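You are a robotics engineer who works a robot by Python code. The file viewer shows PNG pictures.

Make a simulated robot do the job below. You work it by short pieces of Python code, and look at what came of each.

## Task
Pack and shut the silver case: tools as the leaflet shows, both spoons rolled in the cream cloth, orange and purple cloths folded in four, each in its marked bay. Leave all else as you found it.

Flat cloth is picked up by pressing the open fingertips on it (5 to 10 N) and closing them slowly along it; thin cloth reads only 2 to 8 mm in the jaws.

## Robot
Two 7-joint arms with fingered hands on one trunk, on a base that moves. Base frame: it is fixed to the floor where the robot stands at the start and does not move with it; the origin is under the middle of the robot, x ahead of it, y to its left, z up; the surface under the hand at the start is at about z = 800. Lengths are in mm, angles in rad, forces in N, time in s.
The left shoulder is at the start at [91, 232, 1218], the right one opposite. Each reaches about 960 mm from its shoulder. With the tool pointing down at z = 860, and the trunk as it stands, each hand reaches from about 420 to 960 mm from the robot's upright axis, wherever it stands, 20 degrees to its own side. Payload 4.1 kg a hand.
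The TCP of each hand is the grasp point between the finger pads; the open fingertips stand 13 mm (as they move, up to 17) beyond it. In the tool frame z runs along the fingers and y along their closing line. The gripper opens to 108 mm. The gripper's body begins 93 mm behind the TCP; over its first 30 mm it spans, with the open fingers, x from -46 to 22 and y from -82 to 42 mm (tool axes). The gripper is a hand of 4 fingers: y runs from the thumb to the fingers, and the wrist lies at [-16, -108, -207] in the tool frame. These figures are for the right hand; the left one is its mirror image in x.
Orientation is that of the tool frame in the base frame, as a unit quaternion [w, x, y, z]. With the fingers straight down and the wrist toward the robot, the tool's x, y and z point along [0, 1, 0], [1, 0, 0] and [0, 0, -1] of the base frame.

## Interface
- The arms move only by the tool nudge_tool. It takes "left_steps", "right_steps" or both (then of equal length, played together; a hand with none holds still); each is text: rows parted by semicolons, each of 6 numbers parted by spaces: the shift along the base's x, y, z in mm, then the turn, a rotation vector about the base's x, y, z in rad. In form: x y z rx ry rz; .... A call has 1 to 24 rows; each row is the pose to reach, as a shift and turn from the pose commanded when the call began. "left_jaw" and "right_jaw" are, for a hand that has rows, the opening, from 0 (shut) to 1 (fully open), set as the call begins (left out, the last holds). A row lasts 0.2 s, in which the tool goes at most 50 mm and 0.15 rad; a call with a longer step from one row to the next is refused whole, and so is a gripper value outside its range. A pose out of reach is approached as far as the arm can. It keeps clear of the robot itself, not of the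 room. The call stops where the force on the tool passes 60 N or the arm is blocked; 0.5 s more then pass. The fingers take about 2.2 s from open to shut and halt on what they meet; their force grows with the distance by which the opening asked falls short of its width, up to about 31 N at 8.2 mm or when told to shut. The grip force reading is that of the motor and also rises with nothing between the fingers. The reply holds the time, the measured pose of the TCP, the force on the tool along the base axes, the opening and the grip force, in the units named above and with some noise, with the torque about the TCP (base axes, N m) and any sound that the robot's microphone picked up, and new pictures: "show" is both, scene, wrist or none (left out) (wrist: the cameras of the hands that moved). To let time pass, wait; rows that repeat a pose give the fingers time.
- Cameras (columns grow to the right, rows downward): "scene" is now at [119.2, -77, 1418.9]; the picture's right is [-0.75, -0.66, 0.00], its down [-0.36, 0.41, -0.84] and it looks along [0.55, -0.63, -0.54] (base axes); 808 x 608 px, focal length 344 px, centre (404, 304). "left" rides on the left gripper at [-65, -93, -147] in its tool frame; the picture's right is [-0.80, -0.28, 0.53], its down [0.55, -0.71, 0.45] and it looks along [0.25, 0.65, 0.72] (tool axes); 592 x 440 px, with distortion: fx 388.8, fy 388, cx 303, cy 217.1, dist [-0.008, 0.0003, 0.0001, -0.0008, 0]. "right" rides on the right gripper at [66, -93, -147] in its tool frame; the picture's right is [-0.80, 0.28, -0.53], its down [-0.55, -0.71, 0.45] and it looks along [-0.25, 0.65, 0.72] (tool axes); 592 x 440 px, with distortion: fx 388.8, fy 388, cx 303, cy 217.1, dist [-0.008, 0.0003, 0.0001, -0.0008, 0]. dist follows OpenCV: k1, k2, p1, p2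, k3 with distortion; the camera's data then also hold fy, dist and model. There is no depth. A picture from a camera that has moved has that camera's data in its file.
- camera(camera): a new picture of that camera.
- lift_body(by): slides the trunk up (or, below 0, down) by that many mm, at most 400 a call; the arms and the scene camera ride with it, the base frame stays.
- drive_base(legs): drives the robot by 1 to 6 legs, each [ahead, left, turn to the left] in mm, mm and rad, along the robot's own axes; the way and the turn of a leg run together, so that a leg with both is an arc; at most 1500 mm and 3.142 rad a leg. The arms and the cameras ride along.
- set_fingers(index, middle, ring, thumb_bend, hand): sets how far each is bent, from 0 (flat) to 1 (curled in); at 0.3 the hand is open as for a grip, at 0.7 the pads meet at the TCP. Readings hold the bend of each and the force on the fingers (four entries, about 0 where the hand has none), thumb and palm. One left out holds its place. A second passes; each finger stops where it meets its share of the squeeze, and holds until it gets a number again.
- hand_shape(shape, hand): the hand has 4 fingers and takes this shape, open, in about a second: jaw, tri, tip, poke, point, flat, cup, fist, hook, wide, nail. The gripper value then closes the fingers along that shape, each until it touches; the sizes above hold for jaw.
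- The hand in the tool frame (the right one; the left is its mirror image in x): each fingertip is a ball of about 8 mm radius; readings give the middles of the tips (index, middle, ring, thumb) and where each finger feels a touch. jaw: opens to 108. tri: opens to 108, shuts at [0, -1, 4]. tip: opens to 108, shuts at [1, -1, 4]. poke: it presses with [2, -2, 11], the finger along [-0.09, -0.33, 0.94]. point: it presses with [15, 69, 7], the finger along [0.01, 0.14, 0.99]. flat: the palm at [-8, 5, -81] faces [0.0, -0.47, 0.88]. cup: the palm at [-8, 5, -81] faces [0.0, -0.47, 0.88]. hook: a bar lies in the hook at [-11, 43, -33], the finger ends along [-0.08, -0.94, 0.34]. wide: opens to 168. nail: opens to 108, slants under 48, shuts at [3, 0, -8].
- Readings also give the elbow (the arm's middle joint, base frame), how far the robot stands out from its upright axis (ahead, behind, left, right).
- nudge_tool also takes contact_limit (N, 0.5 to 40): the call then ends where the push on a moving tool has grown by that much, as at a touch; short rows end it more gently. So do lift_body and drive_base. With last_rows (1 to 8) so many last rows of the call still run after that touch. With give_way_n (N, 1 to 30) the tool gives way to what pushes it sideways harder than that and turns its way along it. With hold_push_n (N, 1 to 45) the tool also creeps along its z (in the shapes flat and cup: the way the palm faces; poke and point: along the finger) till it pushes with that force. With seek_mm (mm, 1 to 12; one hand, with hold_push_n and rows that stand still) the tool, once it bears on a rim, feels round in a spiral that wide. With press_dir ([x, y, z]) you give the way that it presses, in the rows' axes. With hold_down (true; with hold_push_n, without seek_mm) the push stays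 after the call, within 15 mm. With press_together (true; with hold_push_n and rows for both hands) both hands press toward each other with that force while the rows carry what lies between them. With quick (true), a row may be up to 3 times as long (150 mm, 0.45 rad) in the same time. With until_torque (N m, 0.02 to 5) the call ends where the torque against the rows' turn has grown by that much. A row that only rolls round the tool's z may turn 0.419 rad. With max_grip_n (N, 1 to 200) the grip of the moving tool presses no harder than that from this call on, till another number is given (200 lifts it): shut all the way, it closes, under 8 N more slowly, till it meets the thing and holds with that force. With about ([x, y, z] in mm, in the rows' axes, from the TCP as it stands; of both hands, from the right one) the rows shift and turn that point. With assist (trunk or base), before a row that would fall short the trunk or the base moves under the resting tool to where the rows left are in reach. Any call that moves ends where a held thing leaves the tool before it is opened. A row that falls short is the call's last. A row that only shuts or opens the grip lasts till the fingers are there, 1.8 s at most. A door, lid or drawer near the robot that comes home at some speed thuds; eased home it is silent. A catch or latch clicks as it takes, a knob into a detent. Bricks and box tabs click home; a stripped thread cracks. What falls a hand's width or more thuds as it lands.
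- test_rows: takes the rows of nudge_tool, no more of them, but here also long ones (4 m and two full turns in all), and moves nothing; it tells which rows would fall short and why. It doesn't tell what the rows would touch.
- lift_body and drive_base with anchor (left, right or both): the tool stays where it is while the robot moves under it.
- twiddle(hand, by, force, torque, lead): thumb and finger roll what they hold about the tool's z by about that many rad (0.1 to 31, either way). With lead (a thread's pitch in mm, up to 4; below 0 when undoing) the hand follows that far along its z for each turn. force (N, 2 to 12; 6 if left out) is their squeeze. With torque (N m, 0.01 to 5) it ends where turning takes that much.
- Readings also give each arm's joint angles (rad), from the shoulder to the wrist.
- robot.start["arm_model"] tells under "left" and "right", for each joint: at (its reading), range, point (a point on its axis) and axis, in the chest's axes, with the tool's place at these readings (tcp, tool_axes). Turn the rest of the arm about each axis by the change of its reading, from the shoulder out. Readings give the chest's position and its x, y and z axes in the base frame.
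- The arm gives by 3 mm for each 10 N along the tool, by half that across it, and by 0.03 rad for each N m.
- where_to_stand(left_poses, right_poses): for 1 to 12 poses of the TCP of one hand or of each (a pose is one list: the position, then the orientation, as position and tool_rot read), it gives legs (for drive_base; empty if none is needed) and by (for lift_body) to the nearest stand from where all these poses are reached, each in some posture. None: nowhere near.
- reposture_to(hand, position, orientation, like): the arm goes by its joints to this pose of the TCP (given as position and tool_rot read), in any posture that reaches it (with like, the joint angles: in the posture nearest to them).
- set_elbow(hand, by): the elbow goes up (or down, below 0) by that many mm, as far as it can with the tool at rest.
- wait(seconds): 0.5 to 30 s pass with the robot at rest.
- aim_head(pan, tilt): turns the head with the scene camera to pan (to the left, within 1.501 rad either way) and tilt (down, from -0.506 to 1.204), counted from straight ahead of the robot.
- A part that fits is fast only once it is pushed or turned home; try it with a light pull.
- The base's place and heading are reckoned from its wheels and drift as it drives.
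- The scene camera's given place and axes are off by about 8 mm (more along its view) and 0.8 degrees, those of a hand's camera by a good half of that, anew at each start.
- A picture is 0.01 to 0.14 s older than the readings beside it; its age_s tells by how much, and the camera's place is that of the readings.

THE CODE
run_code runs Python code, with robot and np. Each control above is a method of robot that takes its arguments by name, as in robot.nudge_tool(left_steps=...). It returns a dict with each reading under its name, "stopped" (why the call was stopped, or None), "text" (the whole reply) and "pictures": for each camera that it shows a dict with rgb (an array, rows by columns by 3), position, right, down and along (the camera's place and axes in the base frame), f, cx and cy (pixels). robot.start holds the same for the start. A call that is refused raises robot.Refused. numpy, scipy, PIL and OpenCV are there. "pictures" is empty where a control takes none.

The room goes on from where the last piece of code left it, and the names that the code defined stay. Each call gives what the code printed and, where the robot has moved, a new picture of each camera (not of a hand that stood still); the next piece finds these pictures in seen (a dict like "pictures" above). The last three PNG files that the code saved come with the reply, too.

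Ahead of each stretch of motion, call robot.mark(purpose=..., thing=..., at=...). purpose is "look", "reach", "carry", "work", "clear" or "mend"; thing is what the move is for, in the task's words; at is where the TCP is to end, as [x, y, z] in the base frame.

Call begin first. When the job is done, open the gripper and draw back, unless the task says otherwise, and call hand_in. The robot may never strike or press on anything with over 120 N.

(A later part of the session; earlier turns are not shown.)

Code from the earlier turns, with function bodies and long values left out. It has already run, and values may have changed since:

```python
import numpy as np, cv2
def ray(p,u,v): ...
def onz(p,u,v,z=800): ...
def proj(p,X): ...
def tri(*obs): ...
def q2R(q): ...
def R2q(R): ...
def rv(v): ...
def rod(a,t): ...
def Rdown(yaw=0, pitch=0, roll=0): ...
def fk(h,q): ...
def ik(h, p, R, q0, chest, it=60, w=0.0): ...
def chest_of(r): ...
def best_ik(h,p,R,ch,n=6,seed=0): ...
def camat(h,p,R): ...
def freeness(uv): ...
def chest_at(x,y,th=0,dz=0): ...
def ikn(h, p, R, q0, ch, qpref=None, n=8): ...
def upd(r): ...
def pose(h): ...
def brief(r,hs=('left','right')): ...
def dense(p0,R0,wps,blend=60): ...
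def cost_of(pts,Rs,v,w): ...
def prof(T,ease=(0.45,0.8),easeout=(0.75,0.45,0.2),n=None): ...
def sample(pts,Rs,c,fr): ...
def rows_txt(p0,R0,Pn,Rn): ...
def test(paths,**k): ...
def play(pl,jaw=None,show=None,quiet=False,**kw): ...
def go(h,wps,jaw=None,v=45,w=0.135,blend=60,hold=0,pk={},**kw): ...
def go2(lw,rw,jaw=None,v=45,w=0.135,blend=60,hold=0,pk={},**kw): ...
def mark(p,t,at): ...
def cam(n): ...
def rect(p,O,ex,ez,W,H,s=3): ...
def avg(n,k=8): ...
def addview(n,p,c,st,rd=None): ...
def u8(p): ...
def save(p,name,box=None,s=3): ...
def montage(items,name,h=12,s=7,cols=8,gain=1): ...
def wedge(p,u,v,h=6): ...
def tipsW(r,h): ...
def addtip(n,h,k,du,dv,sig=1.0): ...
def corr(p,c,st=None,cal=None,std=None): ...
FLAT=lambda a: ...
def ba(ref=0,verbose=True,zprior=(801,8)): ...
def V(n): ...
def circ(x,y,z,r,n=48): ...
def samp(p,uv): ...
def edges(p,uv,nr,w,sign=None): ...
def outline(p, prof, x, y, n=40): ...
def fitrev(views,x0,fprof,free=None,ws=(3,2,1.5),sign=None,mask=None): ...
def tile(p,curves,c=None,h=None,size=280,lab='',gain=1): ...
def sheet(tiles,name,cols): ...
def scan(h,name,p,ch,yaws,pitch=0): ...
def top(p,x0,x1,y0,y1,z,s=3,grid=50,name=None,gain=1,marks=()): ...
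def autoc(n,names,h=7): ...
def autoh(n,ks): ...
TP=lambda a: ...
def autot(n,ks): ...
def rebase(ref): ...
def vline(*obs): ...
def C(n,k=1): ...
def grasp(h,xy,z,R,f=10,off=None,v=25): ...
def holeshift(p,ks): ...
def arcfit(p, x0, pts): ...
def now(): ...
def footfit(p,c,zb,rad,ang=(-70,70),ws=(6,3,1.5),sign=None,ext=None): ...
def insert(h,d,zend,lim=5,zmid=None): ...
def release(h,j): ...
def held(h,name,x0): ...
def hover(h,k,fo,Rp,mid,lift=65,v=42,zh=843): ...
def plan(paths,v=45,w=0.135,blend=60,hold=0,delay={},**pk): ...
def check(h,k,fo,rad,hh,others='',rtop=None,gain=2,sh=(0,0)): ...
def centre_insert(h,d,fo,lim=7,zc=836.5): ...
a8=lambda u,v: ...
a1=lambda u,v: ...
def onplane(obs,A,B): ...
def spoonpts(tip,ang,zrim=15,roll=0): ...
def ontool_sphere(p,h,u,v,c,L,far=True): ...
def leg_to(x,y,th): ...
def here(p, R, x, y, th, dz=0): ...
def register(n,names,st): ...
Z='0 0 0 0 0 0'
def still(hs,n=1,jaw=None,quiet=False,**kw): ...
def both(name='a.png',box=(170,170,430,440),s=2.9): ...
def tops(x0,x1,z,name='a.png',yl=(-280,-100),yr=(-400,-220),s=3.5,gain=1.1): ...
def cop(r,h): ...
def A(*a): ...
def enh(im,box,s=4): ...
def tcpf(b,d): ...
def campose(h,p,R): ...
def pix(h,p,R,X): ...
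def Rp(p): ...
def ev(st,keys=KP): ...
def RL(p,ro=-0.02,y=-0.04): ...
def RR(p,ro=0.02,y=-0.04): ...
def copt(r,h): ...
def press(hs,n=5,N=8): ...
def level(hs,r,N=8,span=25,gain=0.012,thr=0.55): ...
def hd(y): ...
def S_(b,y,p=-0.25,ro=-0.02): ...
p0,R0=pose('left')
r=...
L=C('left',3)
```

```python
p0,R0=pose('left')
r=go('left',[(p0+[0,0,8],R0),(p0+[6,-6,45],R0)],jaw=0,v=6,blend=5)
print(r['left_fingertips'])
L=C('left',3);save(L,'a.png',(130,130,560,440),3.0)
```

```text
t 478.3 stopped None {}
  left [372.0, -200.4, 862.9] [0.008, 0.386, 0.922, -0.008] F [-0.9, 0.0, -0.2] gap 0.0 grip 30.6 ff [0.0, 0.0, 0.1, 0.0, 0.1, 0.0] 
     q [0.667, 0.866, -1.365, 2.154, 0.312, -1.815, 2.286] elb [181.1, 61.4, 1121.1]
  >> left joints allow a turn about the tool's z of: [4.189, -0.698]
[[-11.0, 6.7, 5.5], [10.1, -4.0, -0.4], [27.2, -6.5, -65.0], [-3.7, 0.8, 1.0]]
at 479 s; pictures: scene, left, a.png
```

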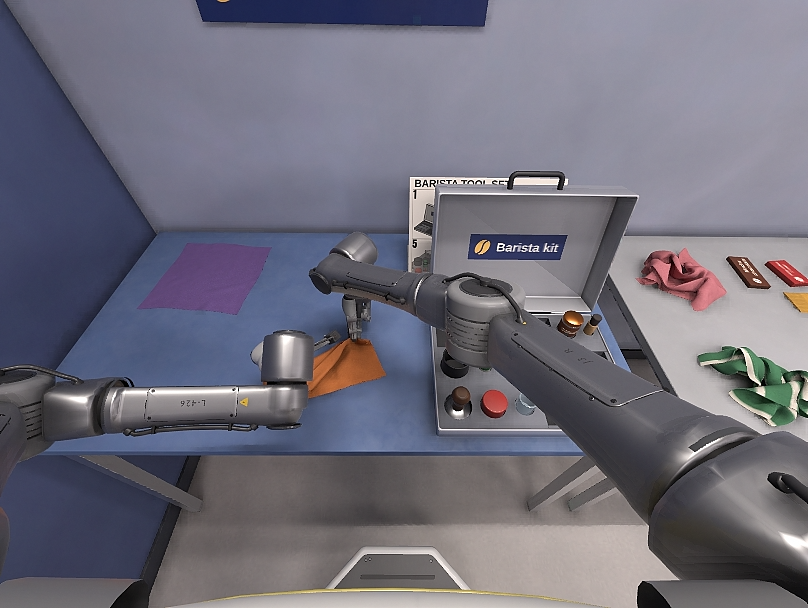

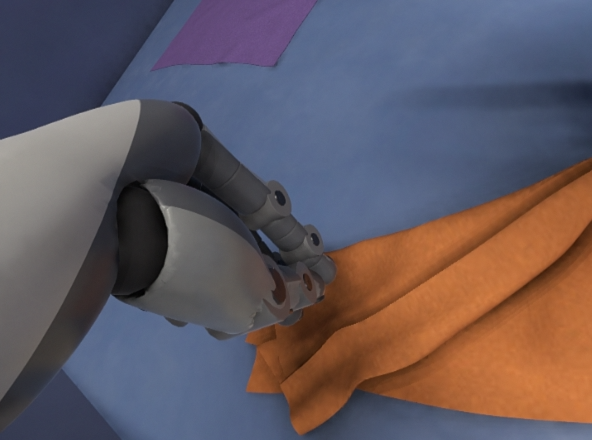

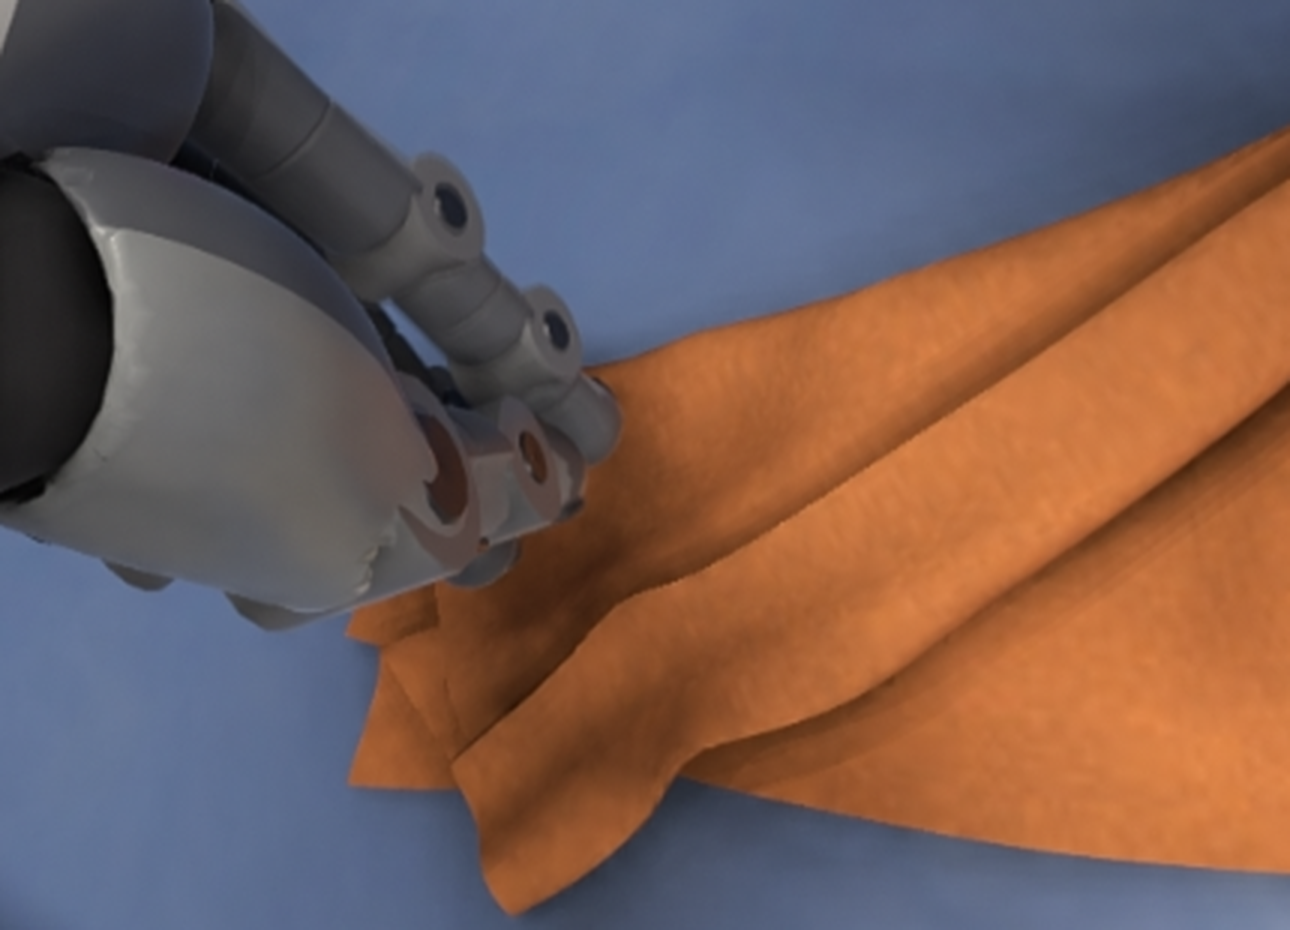

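```python
L=C('left',4)
top(L,280,500,-380,-100,805,4.6,grid=20,name='b.png',gain=1.25)
Rr_=C('right',4);save(Rr_,'a.png',None,2)
```

```text
at 482 s; pictures: b.png, a.png
```

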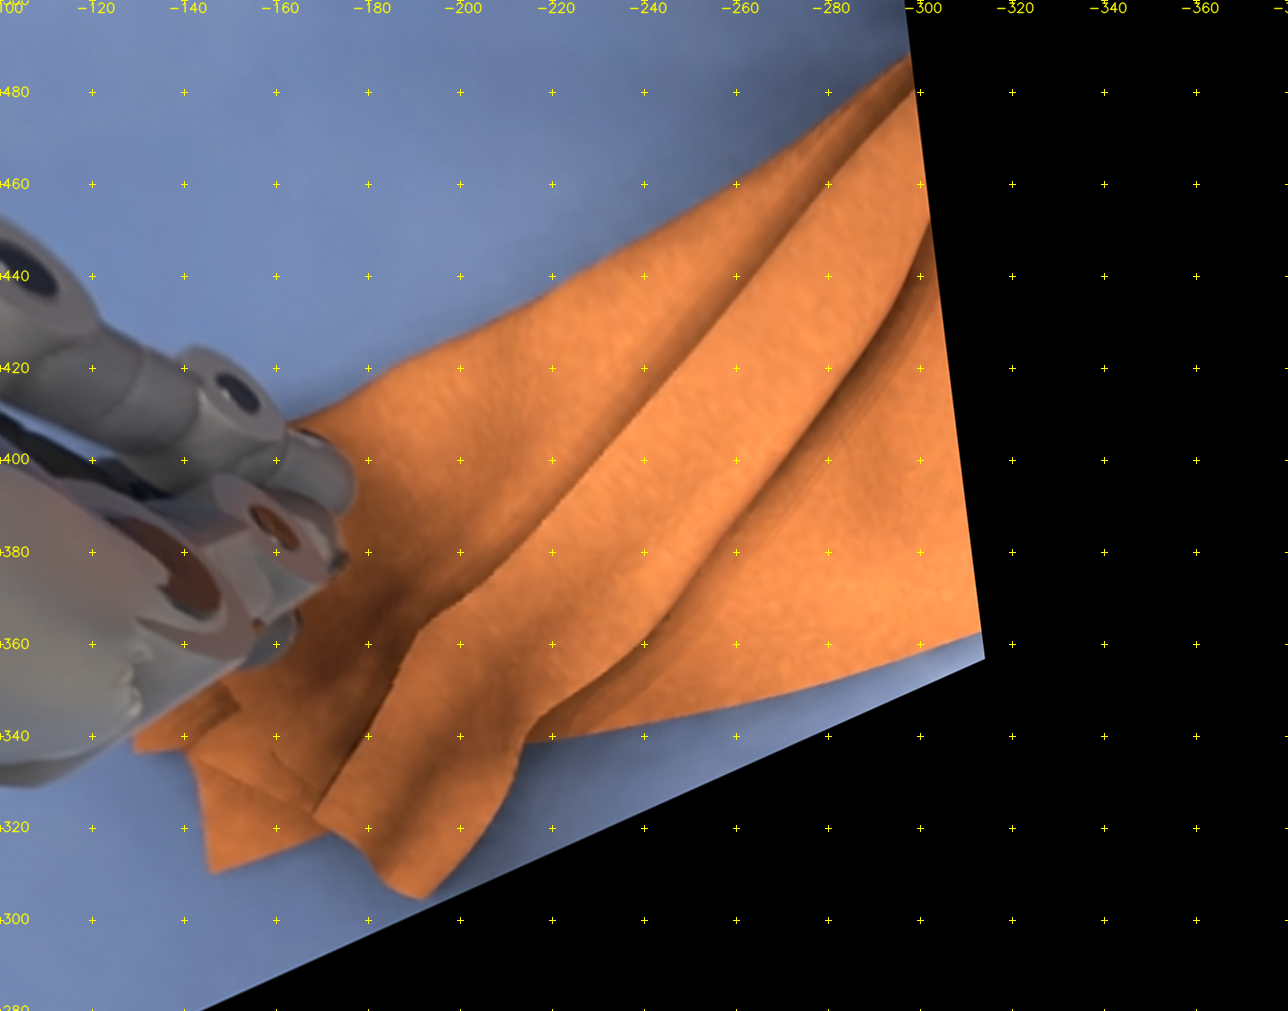

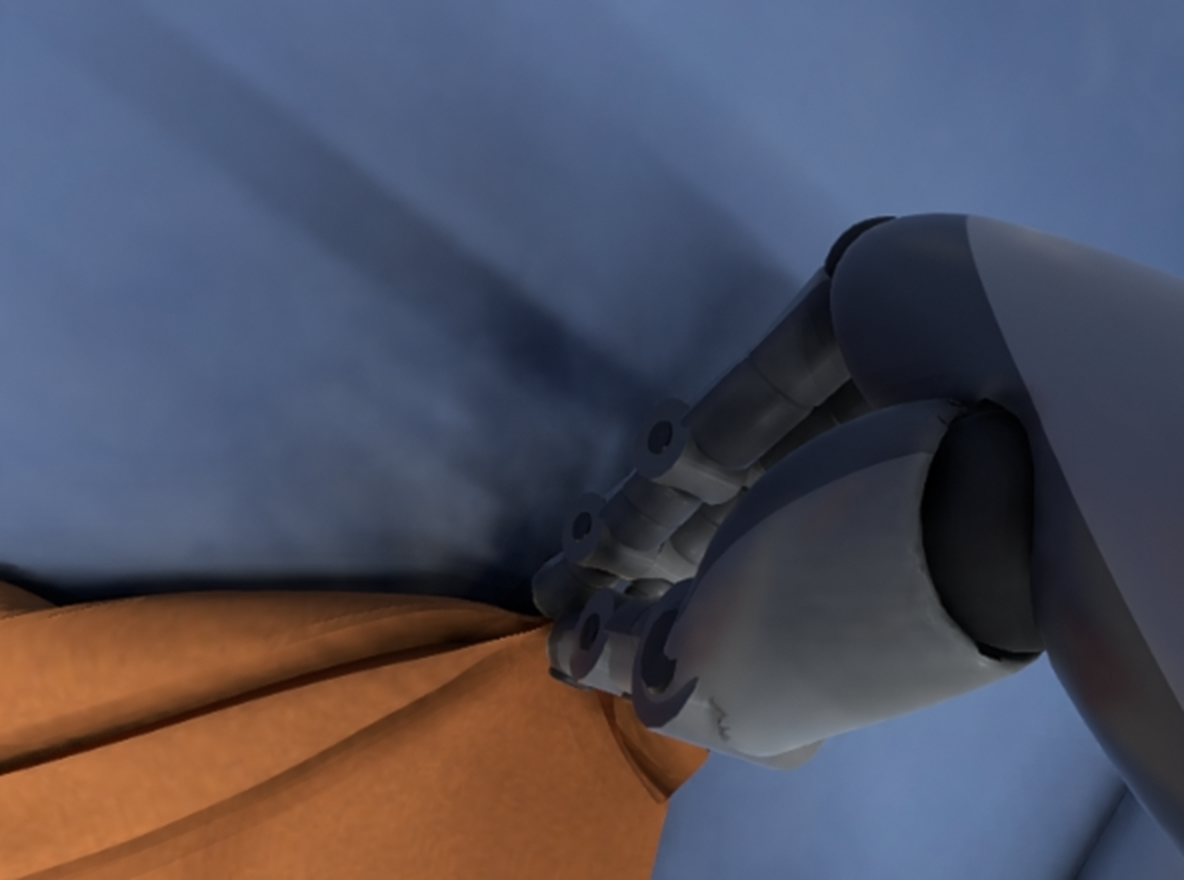

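```python
mark('mend','orange cloth (draw the far corner out)',(374,-153.5,813))
wps=[(A(374,-153.5,842),Rdown(-0.52,-0.008,-0.02))]
t=test({'left':wps+[(A(374,-153.5,815),Rdown(-0.52,-0.008,-0.02)),(A(420,-130,890),Rdown(-0.5,-0.1,-0.02)),(A(530,-108,825),Rdown(-0.4,-0.3,-0.02))]},v=35)
r=go('left',wps,jaw=0.32,v=30)
print(r['left_fingertips'])
L=C('left',3)
top(L,290,450,-260,-90,804,6,grid=20,name='b.png',gain=1.3)
```

```text
19 rows; every row is in reach
t 484.8 stopped None {}
  left [373.0, -152.7, 842.6] [0.006, 0.865, 0.501, -0.01] F [-0.7, 0.1, 0.4] gap 35.4 grip 0.0 ff [0.0, 0.0, 0.1, 0.0, 0.0, 0.0] 
     q [0.756, 1.278, -1.642, 2.021, 0.005, -0.517, 1.445] elb [135.3, 154.0, 1242.5]
  >> left joints allow a turn about the tool's z of: [5.585, -2.094]
[[-9.1, 24.7, 4.4], [9.7, 23.6, 3.8], [27.3, -6.8, -60.0], [2.0, -26.5, 3.4]]
at 485 s; pictures: scene, left, b.png
```

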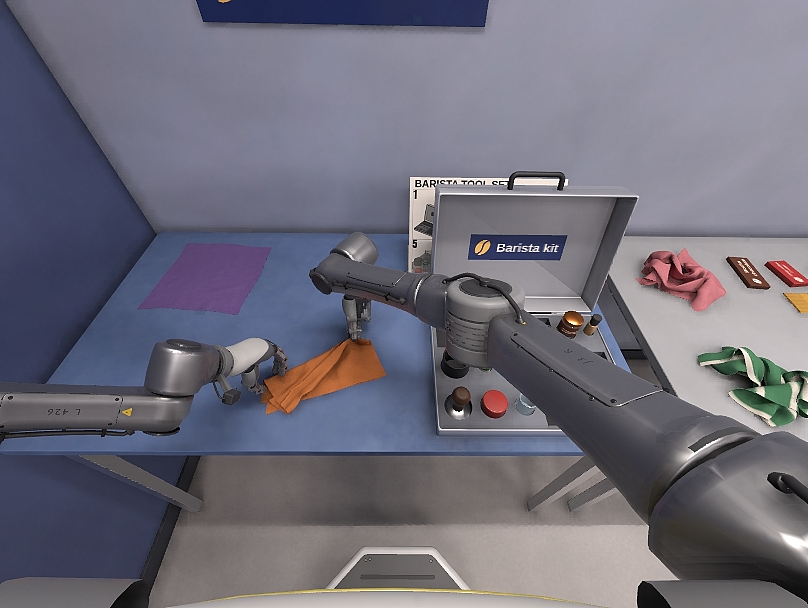

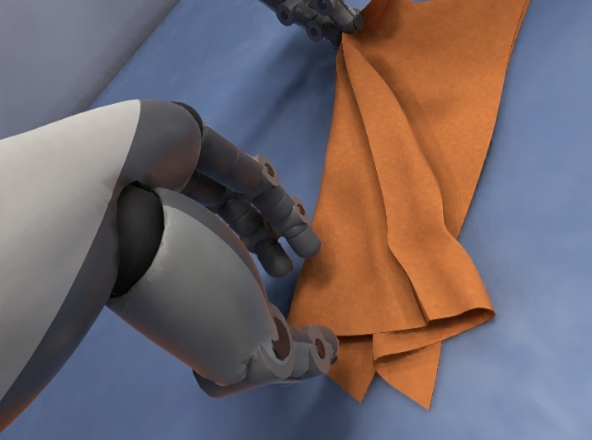

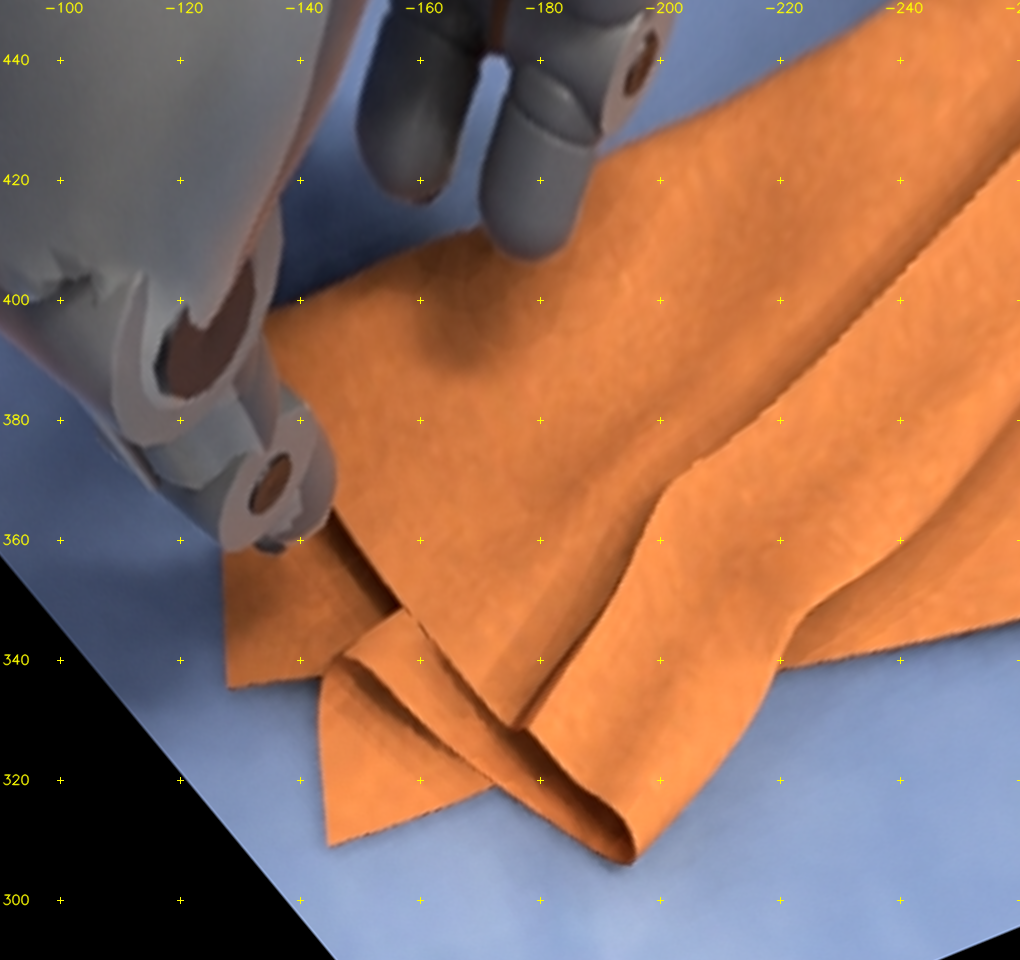

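```python
r=go('left',[(A(371.3,-154,817.5),Rdown(-0.52,-0.008,-0.02))],v=12,quiet=True)
r=press(('left',),5,8)
L=C('left',3);save(L,'a.png',(200,180,520,440),4.0)
```

```text
left [372.9, -155.8, 813.1] [22.8 -7.8  7.2] [[-9.9, 24.0, 3.7], [9.3, 24.1, 4.0], [27.3, -6.8, -60.0], [2.0, -26.5, 3.4]]
at 488 s; pictures: scene, left, a.png
```

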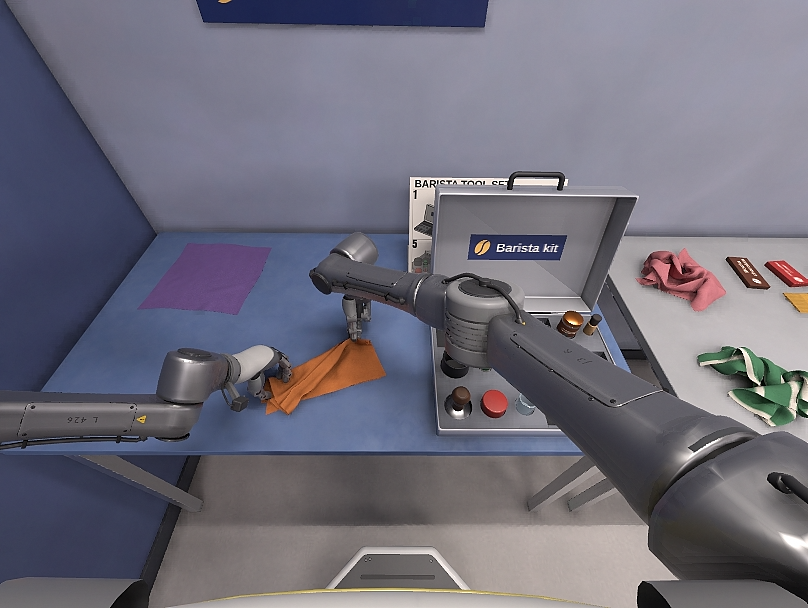

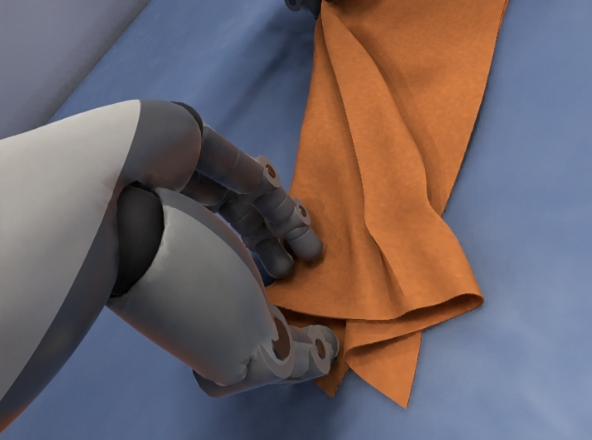

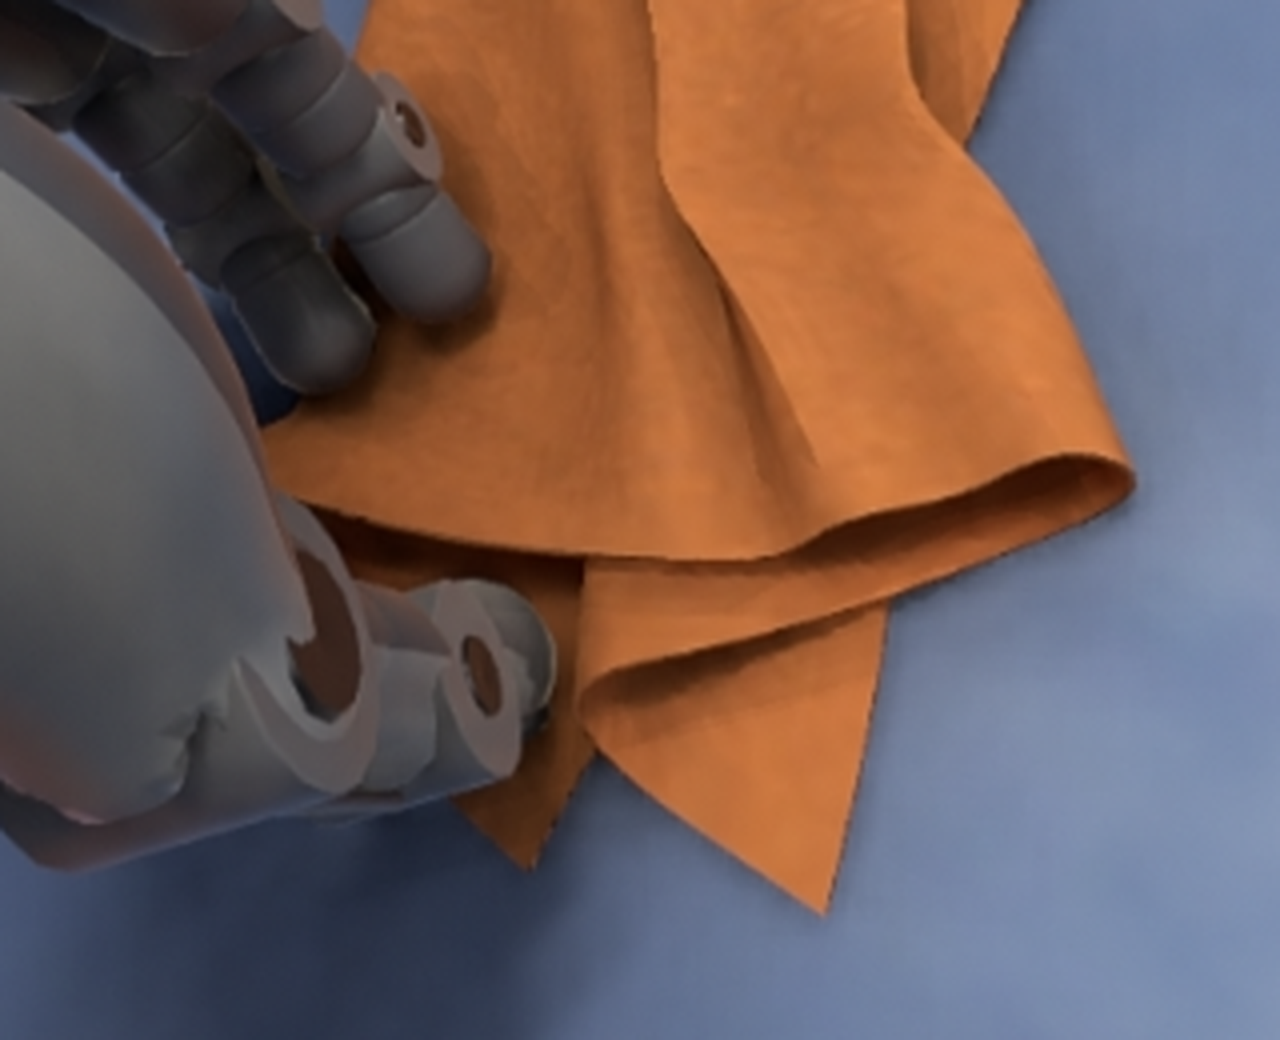

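```python
r=level(('left',),r,N=8,gain=0.022)
```

```text
left [372.5, -155.7, 813.4] [25.9  6.6  7.3] [[-9.1, 26.3, 5.3], [9.8, 25.1, 5.3], [27.3, -6.8, -60.0], [2.0, -26.5, 3.4]]
at 489 s; pictures: scene
```

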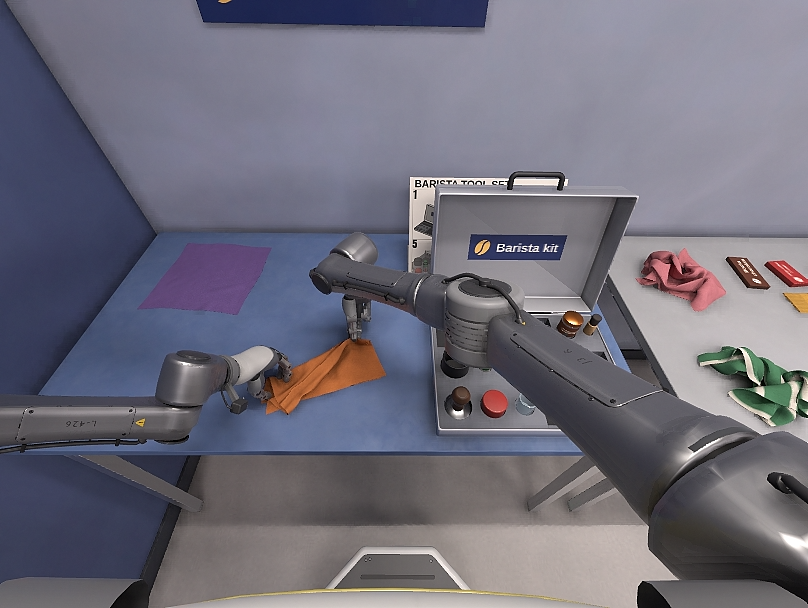

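```python
r=level(('left',),r,N=8,gain=0.025);print(r['left_finger forces'],r['left_tool_rot'])
```

```text
left [373.3, -155.6, 811.1] [  8.5 -13.7   4.2] [[-8.3, 18.4, 3.3], [9.8, 18.3, 1.9], [27.2, -6.8, -63.8], [-1.4, -11.6, -0.5]]
[0.0, 0.0, 0.0, 0.1, 0.0, 0.0] [0.017, 0.866, 0.5, -0.003]
at 490 s; pictures: scene, left
```

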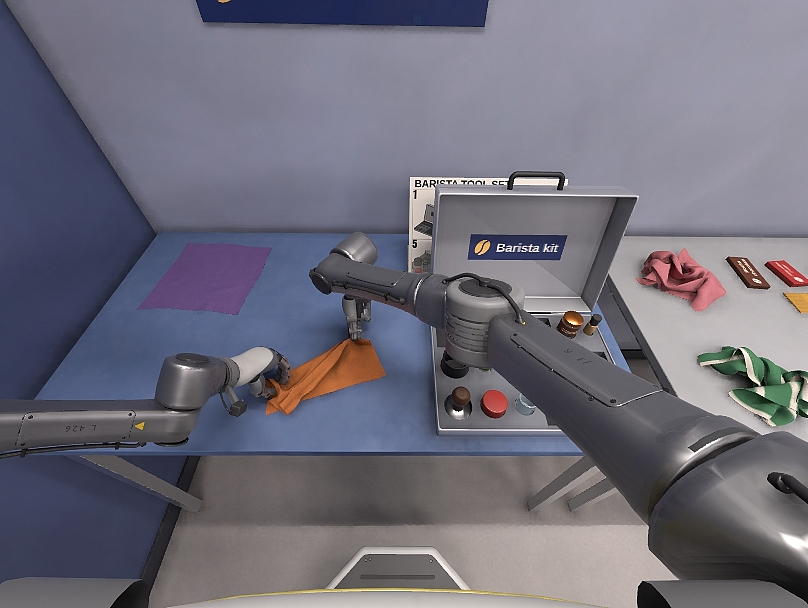

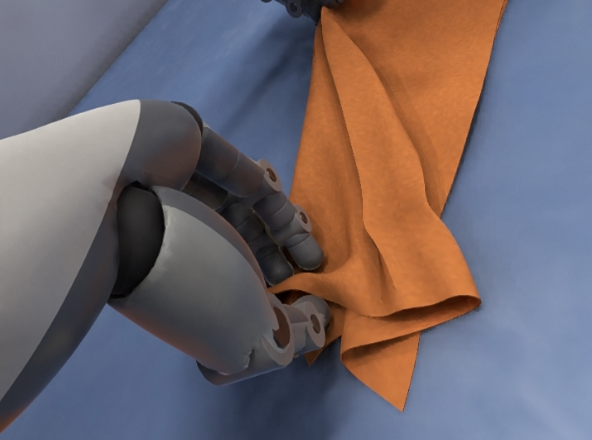

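```python
r=upd(robot.nudge_tool(left_steps='; '.join([Z]*4),left_jaw=0.0,hold_push_n=6))
brief(r,('left',));print(r['left_fingertips'])
L=C('left',2);save(L,'a.png',(200,180,520,440),4.0)
```

```text
t 492.1 stopped None {}
  left [371.7, -157.4, 811.6] [0.021, 0.866, 0.499, -0.002] F [-1.5, -2.1, 9.0] gap 6.7 grip 30.9 ff [0.0, 0.1, 0.0, 0.0, 0.1, 0.0] 
     q [0.641, 1.22, -1.56, 1.936, -0.098, -0.483, 1.473] elb [124.8, 148.4, 1206.6]
  >> left joints allow a turn about the tool's z of: [5.411, -2.269]
[[-2.8, 12.4, 3.4], [11.9, 2.9, -0.3], [26.7, -3.5, -69.8], [-2.9, -0.6, -1.0]]
at 492 s; pictures: scene, left, a.png
```

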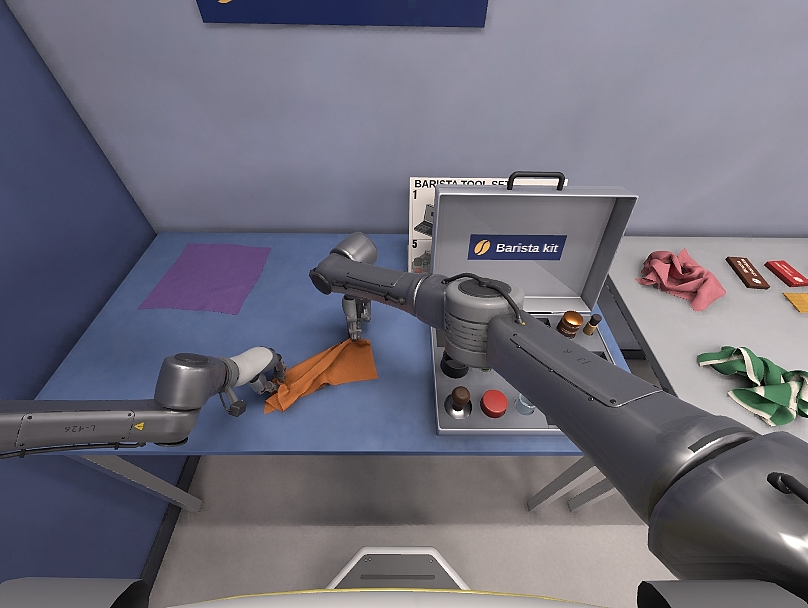

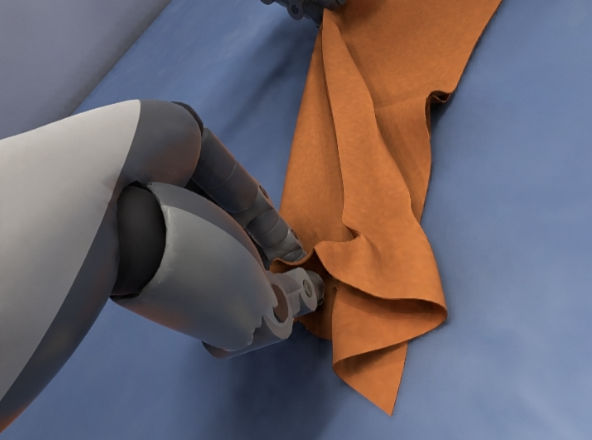

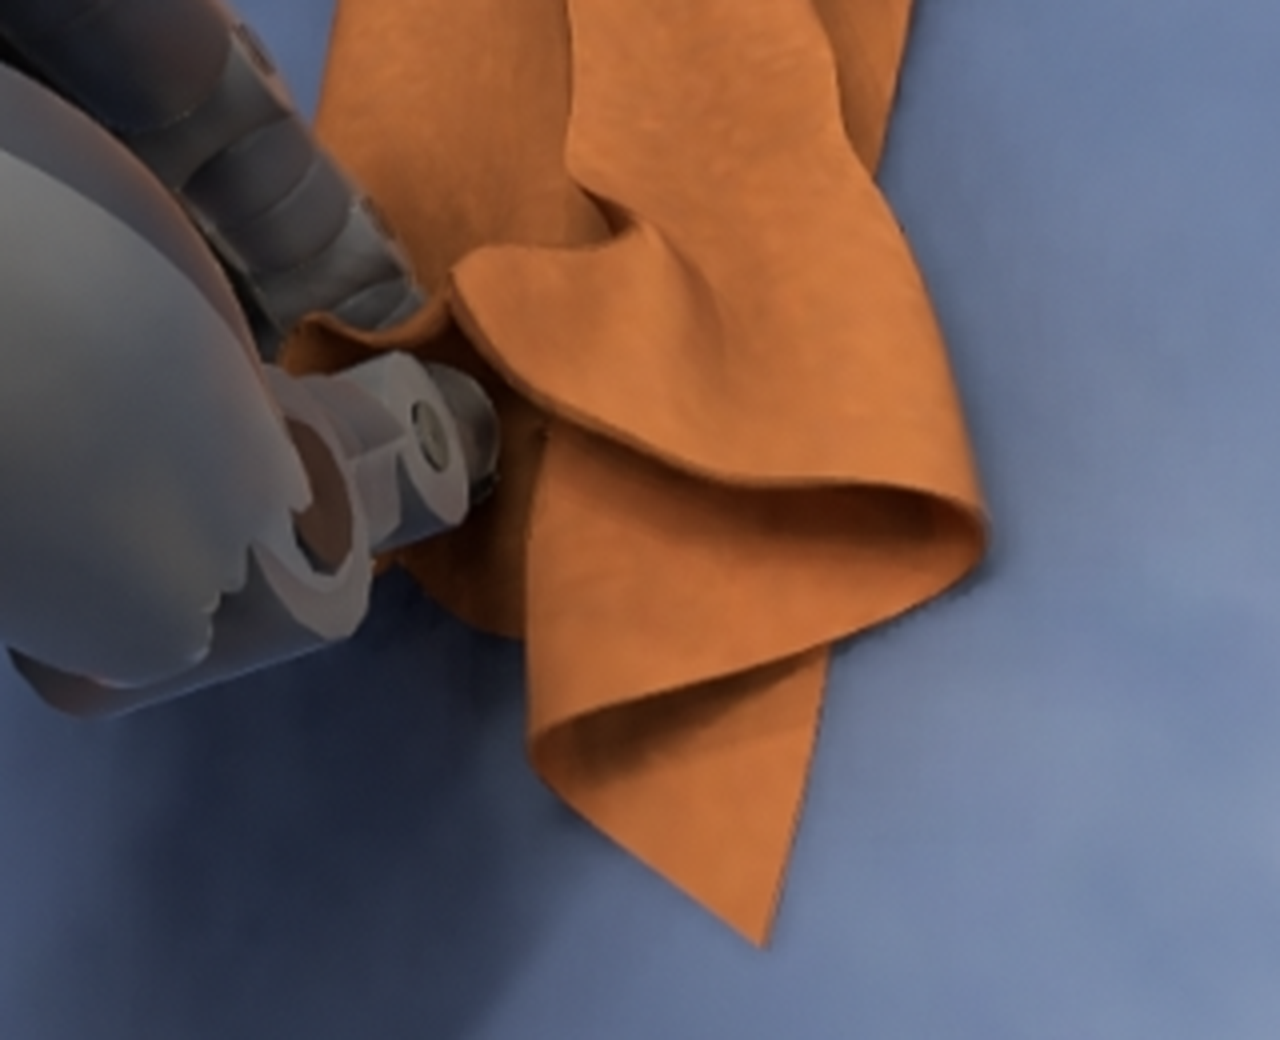

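```python
p0,R0=pose('left')
r=go('left',[(p0+[0,0,9],R0),(p0+[14,2,45],R0)],jaw=0,v=7,blend=5)
print(r['left_fingertips'])
L=C('left',3);save(L,'a.png',(130,100,560,440),3.0)
```

```text
t 495.2 stopped None {}
  left [385.9, -154.2, 854.2] [0.017, 0.865, 0.501, -0.003] F [0.1, -0.4, 0.5] gap 5.2 grip 31.1 ff [0.0, 0.0, 0.0, 0.1, 0.1, 0.0] 
     q [0.749, 1.286, -1.602, 2.021, 0.023, -0.506, 1.424] elb [137.2, 154.6, 1243.3]
  >> left joints allow a turn about the tool's z of: [5.585, -2.094]
[[-0.7, 13.0, 3.3], [10.6, 3.3, 1.5], [26.7, -3.5, -69.8], [-2.7, -0.2, -0.5]]
at 495 s; pictures: scene, left, a.png
```

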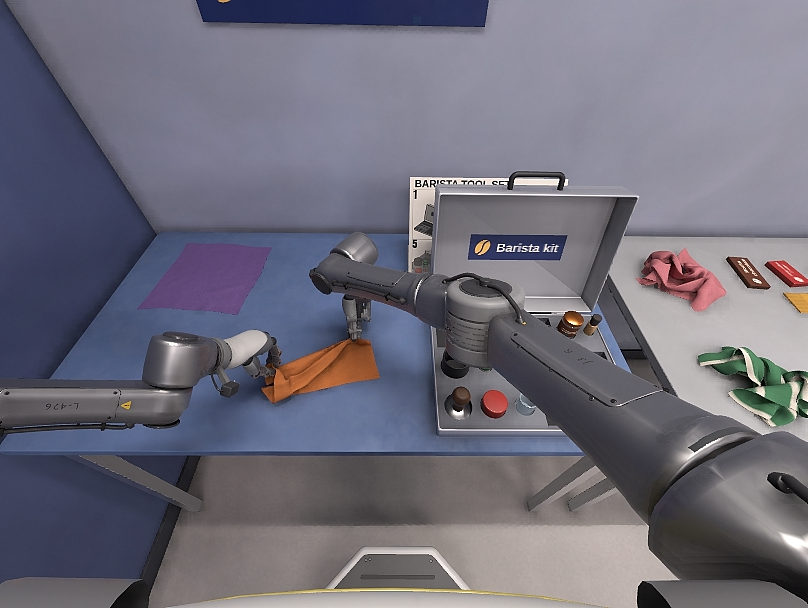

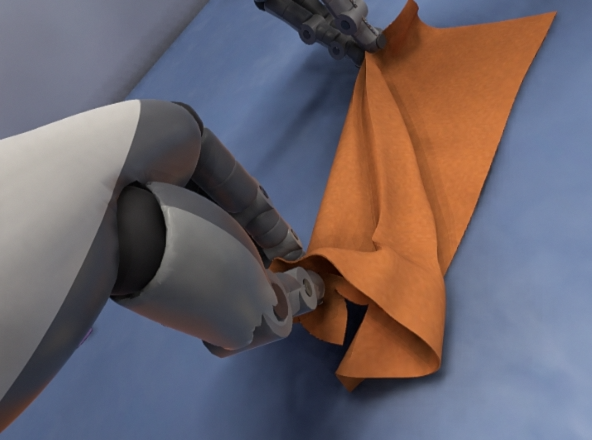

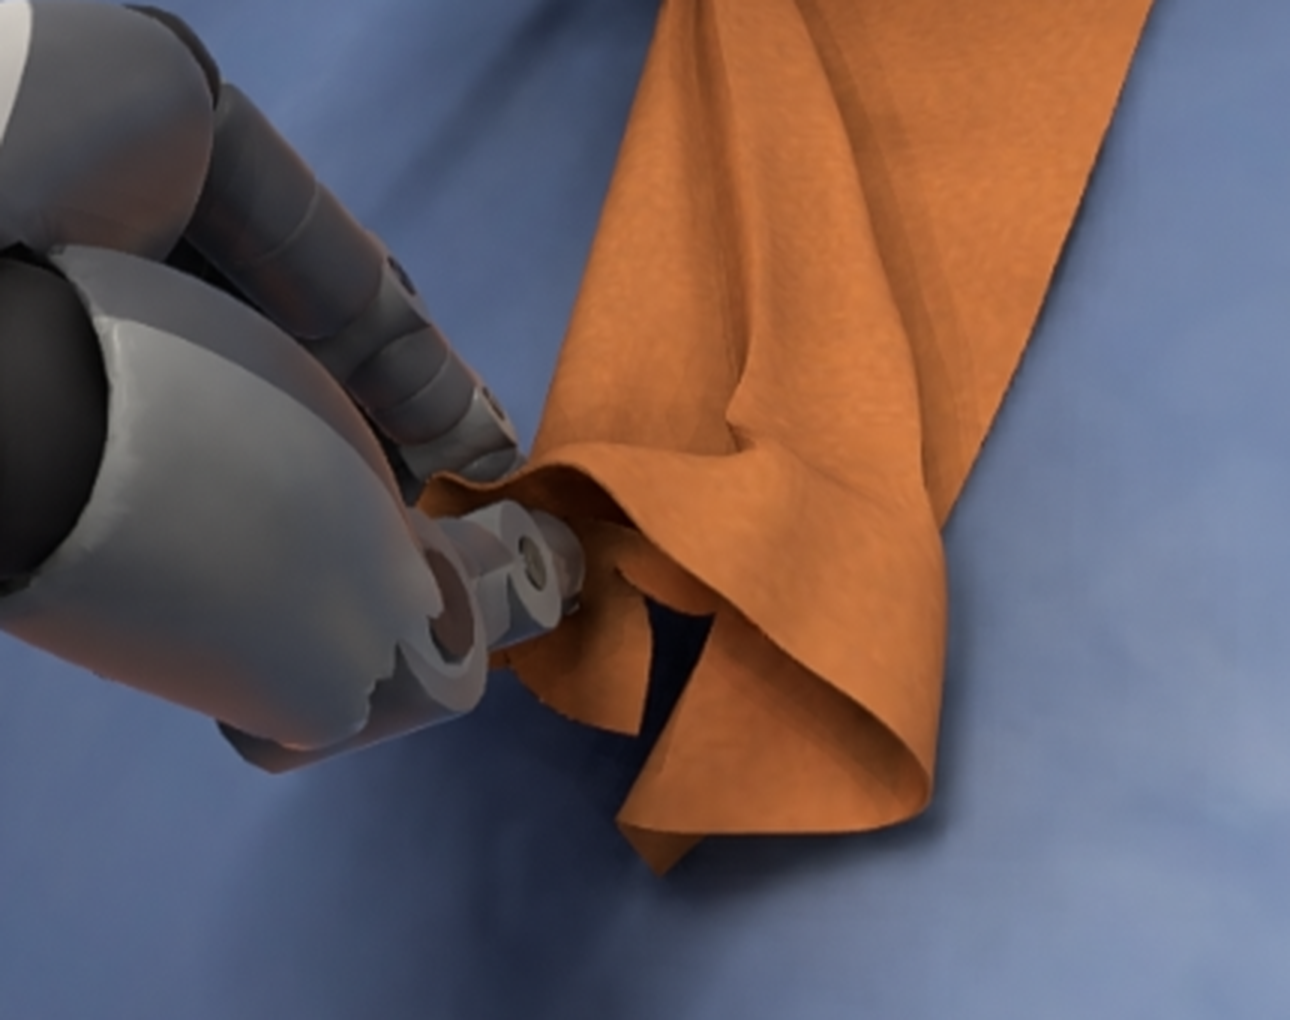

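```python
wps=[(A(415,-165,915),Rdown(-0.6,0,-0.02)),(A(465,-152,915),Rdown(-0.72,0,-0.02)),(A(520,-142,860),Rdown(-0.85,0,-0.02)),(A(548,-141,826),Rdown(-0.9,0,-0.02))]
pr_=pose('right')[0];print([round(np.linalg.norm(w[0]-pr_)) for w in wps])
t=test({'left':wps},v=18)
if 'every row' in t['text']:
    mark('mend','orange cloth (draw the far corner out)',wps[-1][0])
    r=go('left',wps,v=18,blend=35)
    print(r['left_fingertips'],r['right_fingertips'])
    p=C('scene',4);top(p,290,600,-430,-60,804,3.5,grid=20,name='b.png',gain=1.25)
```

```text
[204, 202, 195, 199]
16 rows; every row is in reach
t 498.9 stopped None {}
  left [548.7, -140.9, 826.1] [0.005, 0.944, 0.329, -0.008] F [0.2, 0.1, 0.0] gap 5.1 grip 31.0 ff [0.0, 0.0, 0.0, 0.0, 0.1, 0.0] 
     q [1.26, 0.955, -2.187, 1.353, 0.627, 0.211, 0.958] elb [271.7, 41.1, 1282.7]
  >> left joints allow a turn about the tool's z of: [0.873, -1.92]
[[-0.7, 13.0, 3.3], [10.6, 3.2, -0.2], [26.7, -3.5, -69.8], [-2.7, 0.0, -0.5]] [[9.4, 0.9, 3.6], [-9.0, 1.8, 4.0], [-26.9, -3.6, -71.2], [1.4, -8.8, 2.4]]
at 499 s; pictures: scene, left, b.png
```

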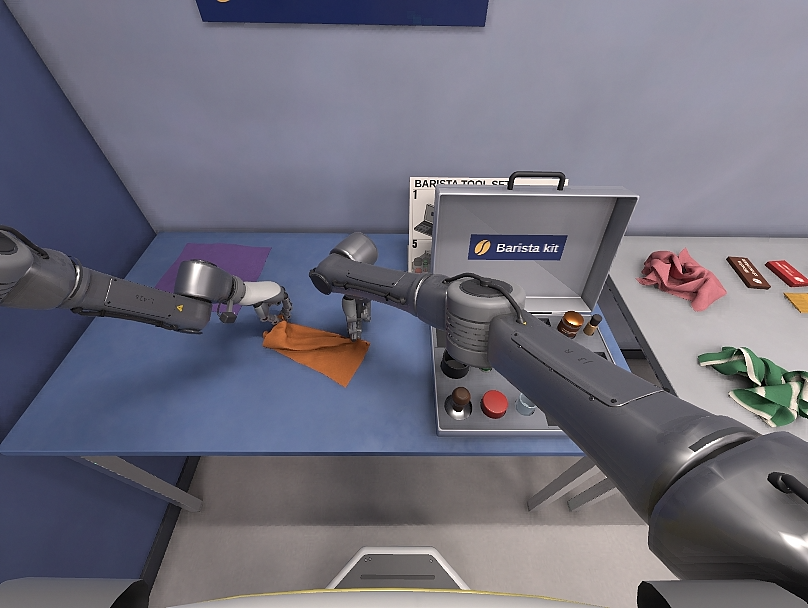

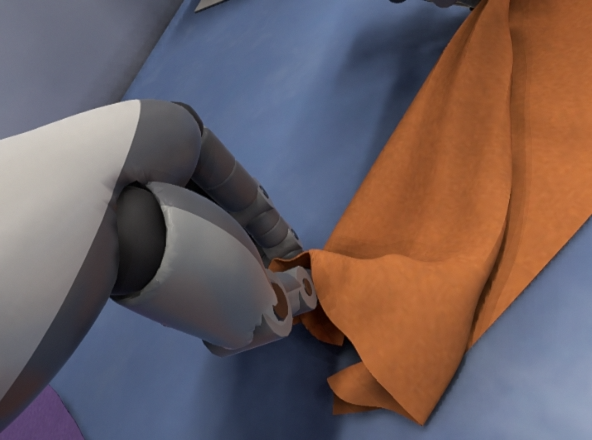

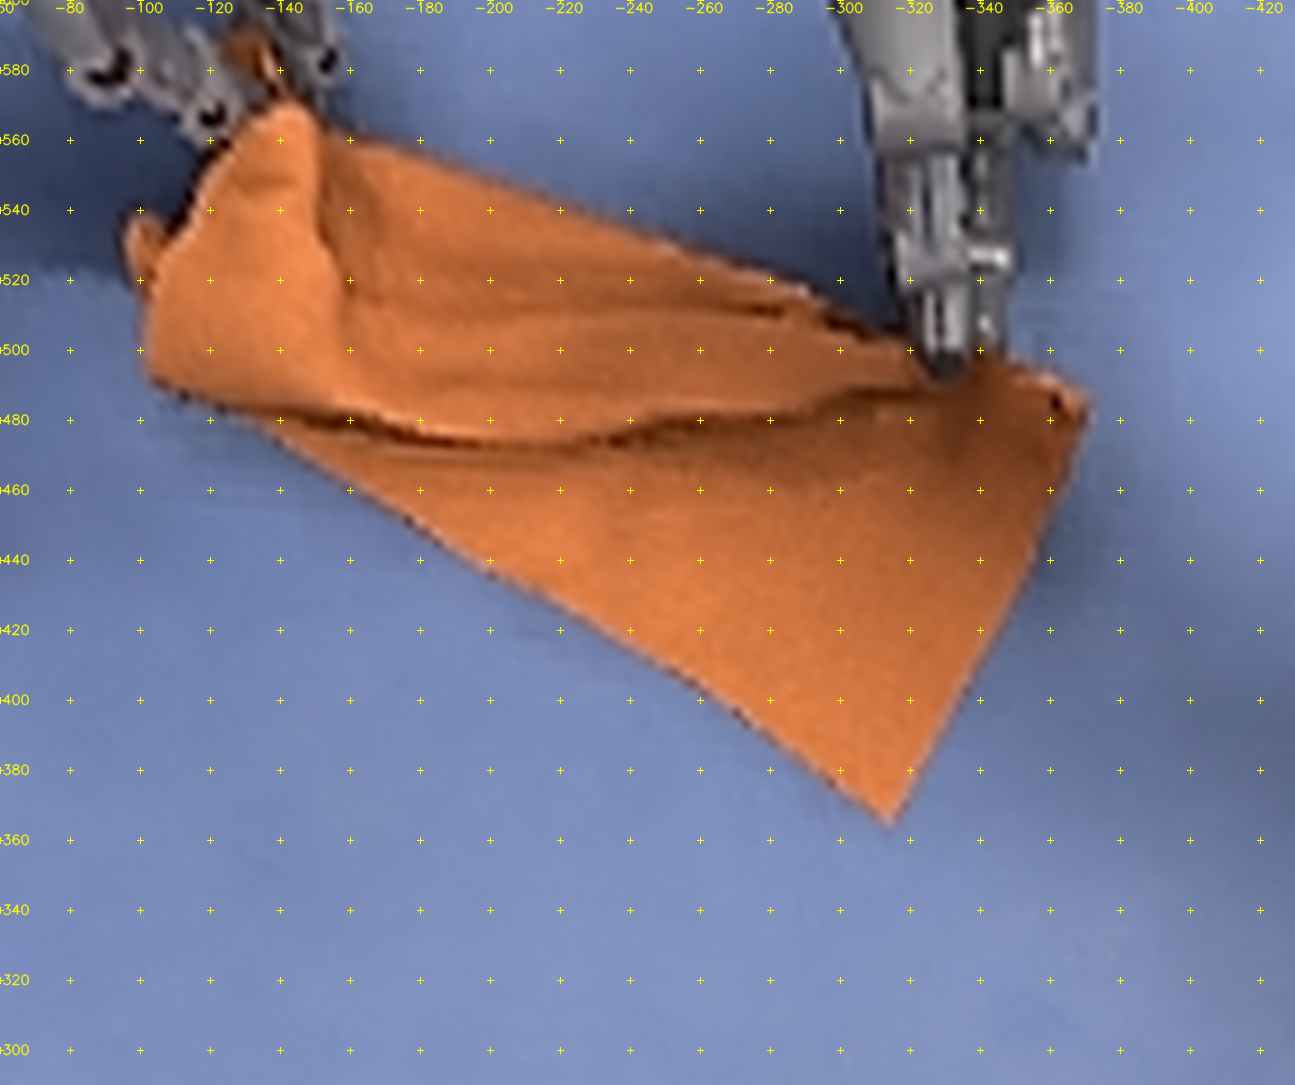

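```python
lw=[(A(522,-143,895),Rdown(-0.88,0,-0.02)),(A(452,-141,1000),Rdown(-0.8,0,-0.02)),(A(385,-138,1035),Rdown(-0.75,0,-0.02))]
rw=[(A(470,-332,872),RR(-0.42)),(A(405,-329,952),RR(-0.15)),(A(345,-326,980),RR(0))]
pl=plan({'left':lw,'right':rw},22,0.1,40,0)
print(np.round(np.linalg.norm(pl['left'][0]-pl['right'][0],axis=1)))
t=test({'left':lw,'right':rw},v=22,w=0.1,blend=40)
if 'every row' in t['text']:
    mark('mend','orange cloth (let the pleats fall)',lw[-1][0])
    r=go2(lw,rw,v=22,w=0.1,blend=40)
    print(r['left_fingertips'],r['right_fingertips'])
    p=cam('scene');save(p,'a.png',(150,220,450,460),4)
```

```text
[200. 199. 198. 198. 198. 198. 198. 199. 199. 200. 200. 200. 200. 200. 200.]
15 rows; every row is in reach
t 503.1 stopped None {}
  left [385.3, -137.7, 1034.5] [0.006, 0.917, 0.398, -0.008] F [0.2, -1.7, -0.4] gap 5.1 grip 30.7 ff [0.0, 0.0, 0.0, 0.0, 0.0, 0.0] 
     q [1.635, 1.569, -2.232, 2.3, 0.618, -0.3, 0.974] elb [120.4, 156.4, 1431.5]
  right [344.1, -324.0, 980.0] [-0.005, 0.721, 0.693, 0.003] F [0.9, 0.0, -0.1] gap 0.0 grip 30.5 ff [0.0, 0.0, 0.0, 0.0, 0.0, 0.0] 
     q [1.159, 0.288, -1.501, 2.061, 0.499, -1.78, 1.916] elb [270.4, -681.1, 1174.7]
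  >> left joints allow a turn about the tool's z of: [0.175, -2.269]
  >> right joints allow a turn about the tool's z of: [1.047, -1.571]
[[-0.7, 13.0, 3.3], [10.6, 3.2, -0.2], [26.7, -3.5, -69.8], [-2.7, 0.0, -0.5]] [[10.4, -0.1, 4.3], [-10.5, -0.6, 3.8], [-26.9, -3.6, -71.2], [1.4, -8.8, 2.4]]
at 503 s; pictures: scene, right, left, a.png
```

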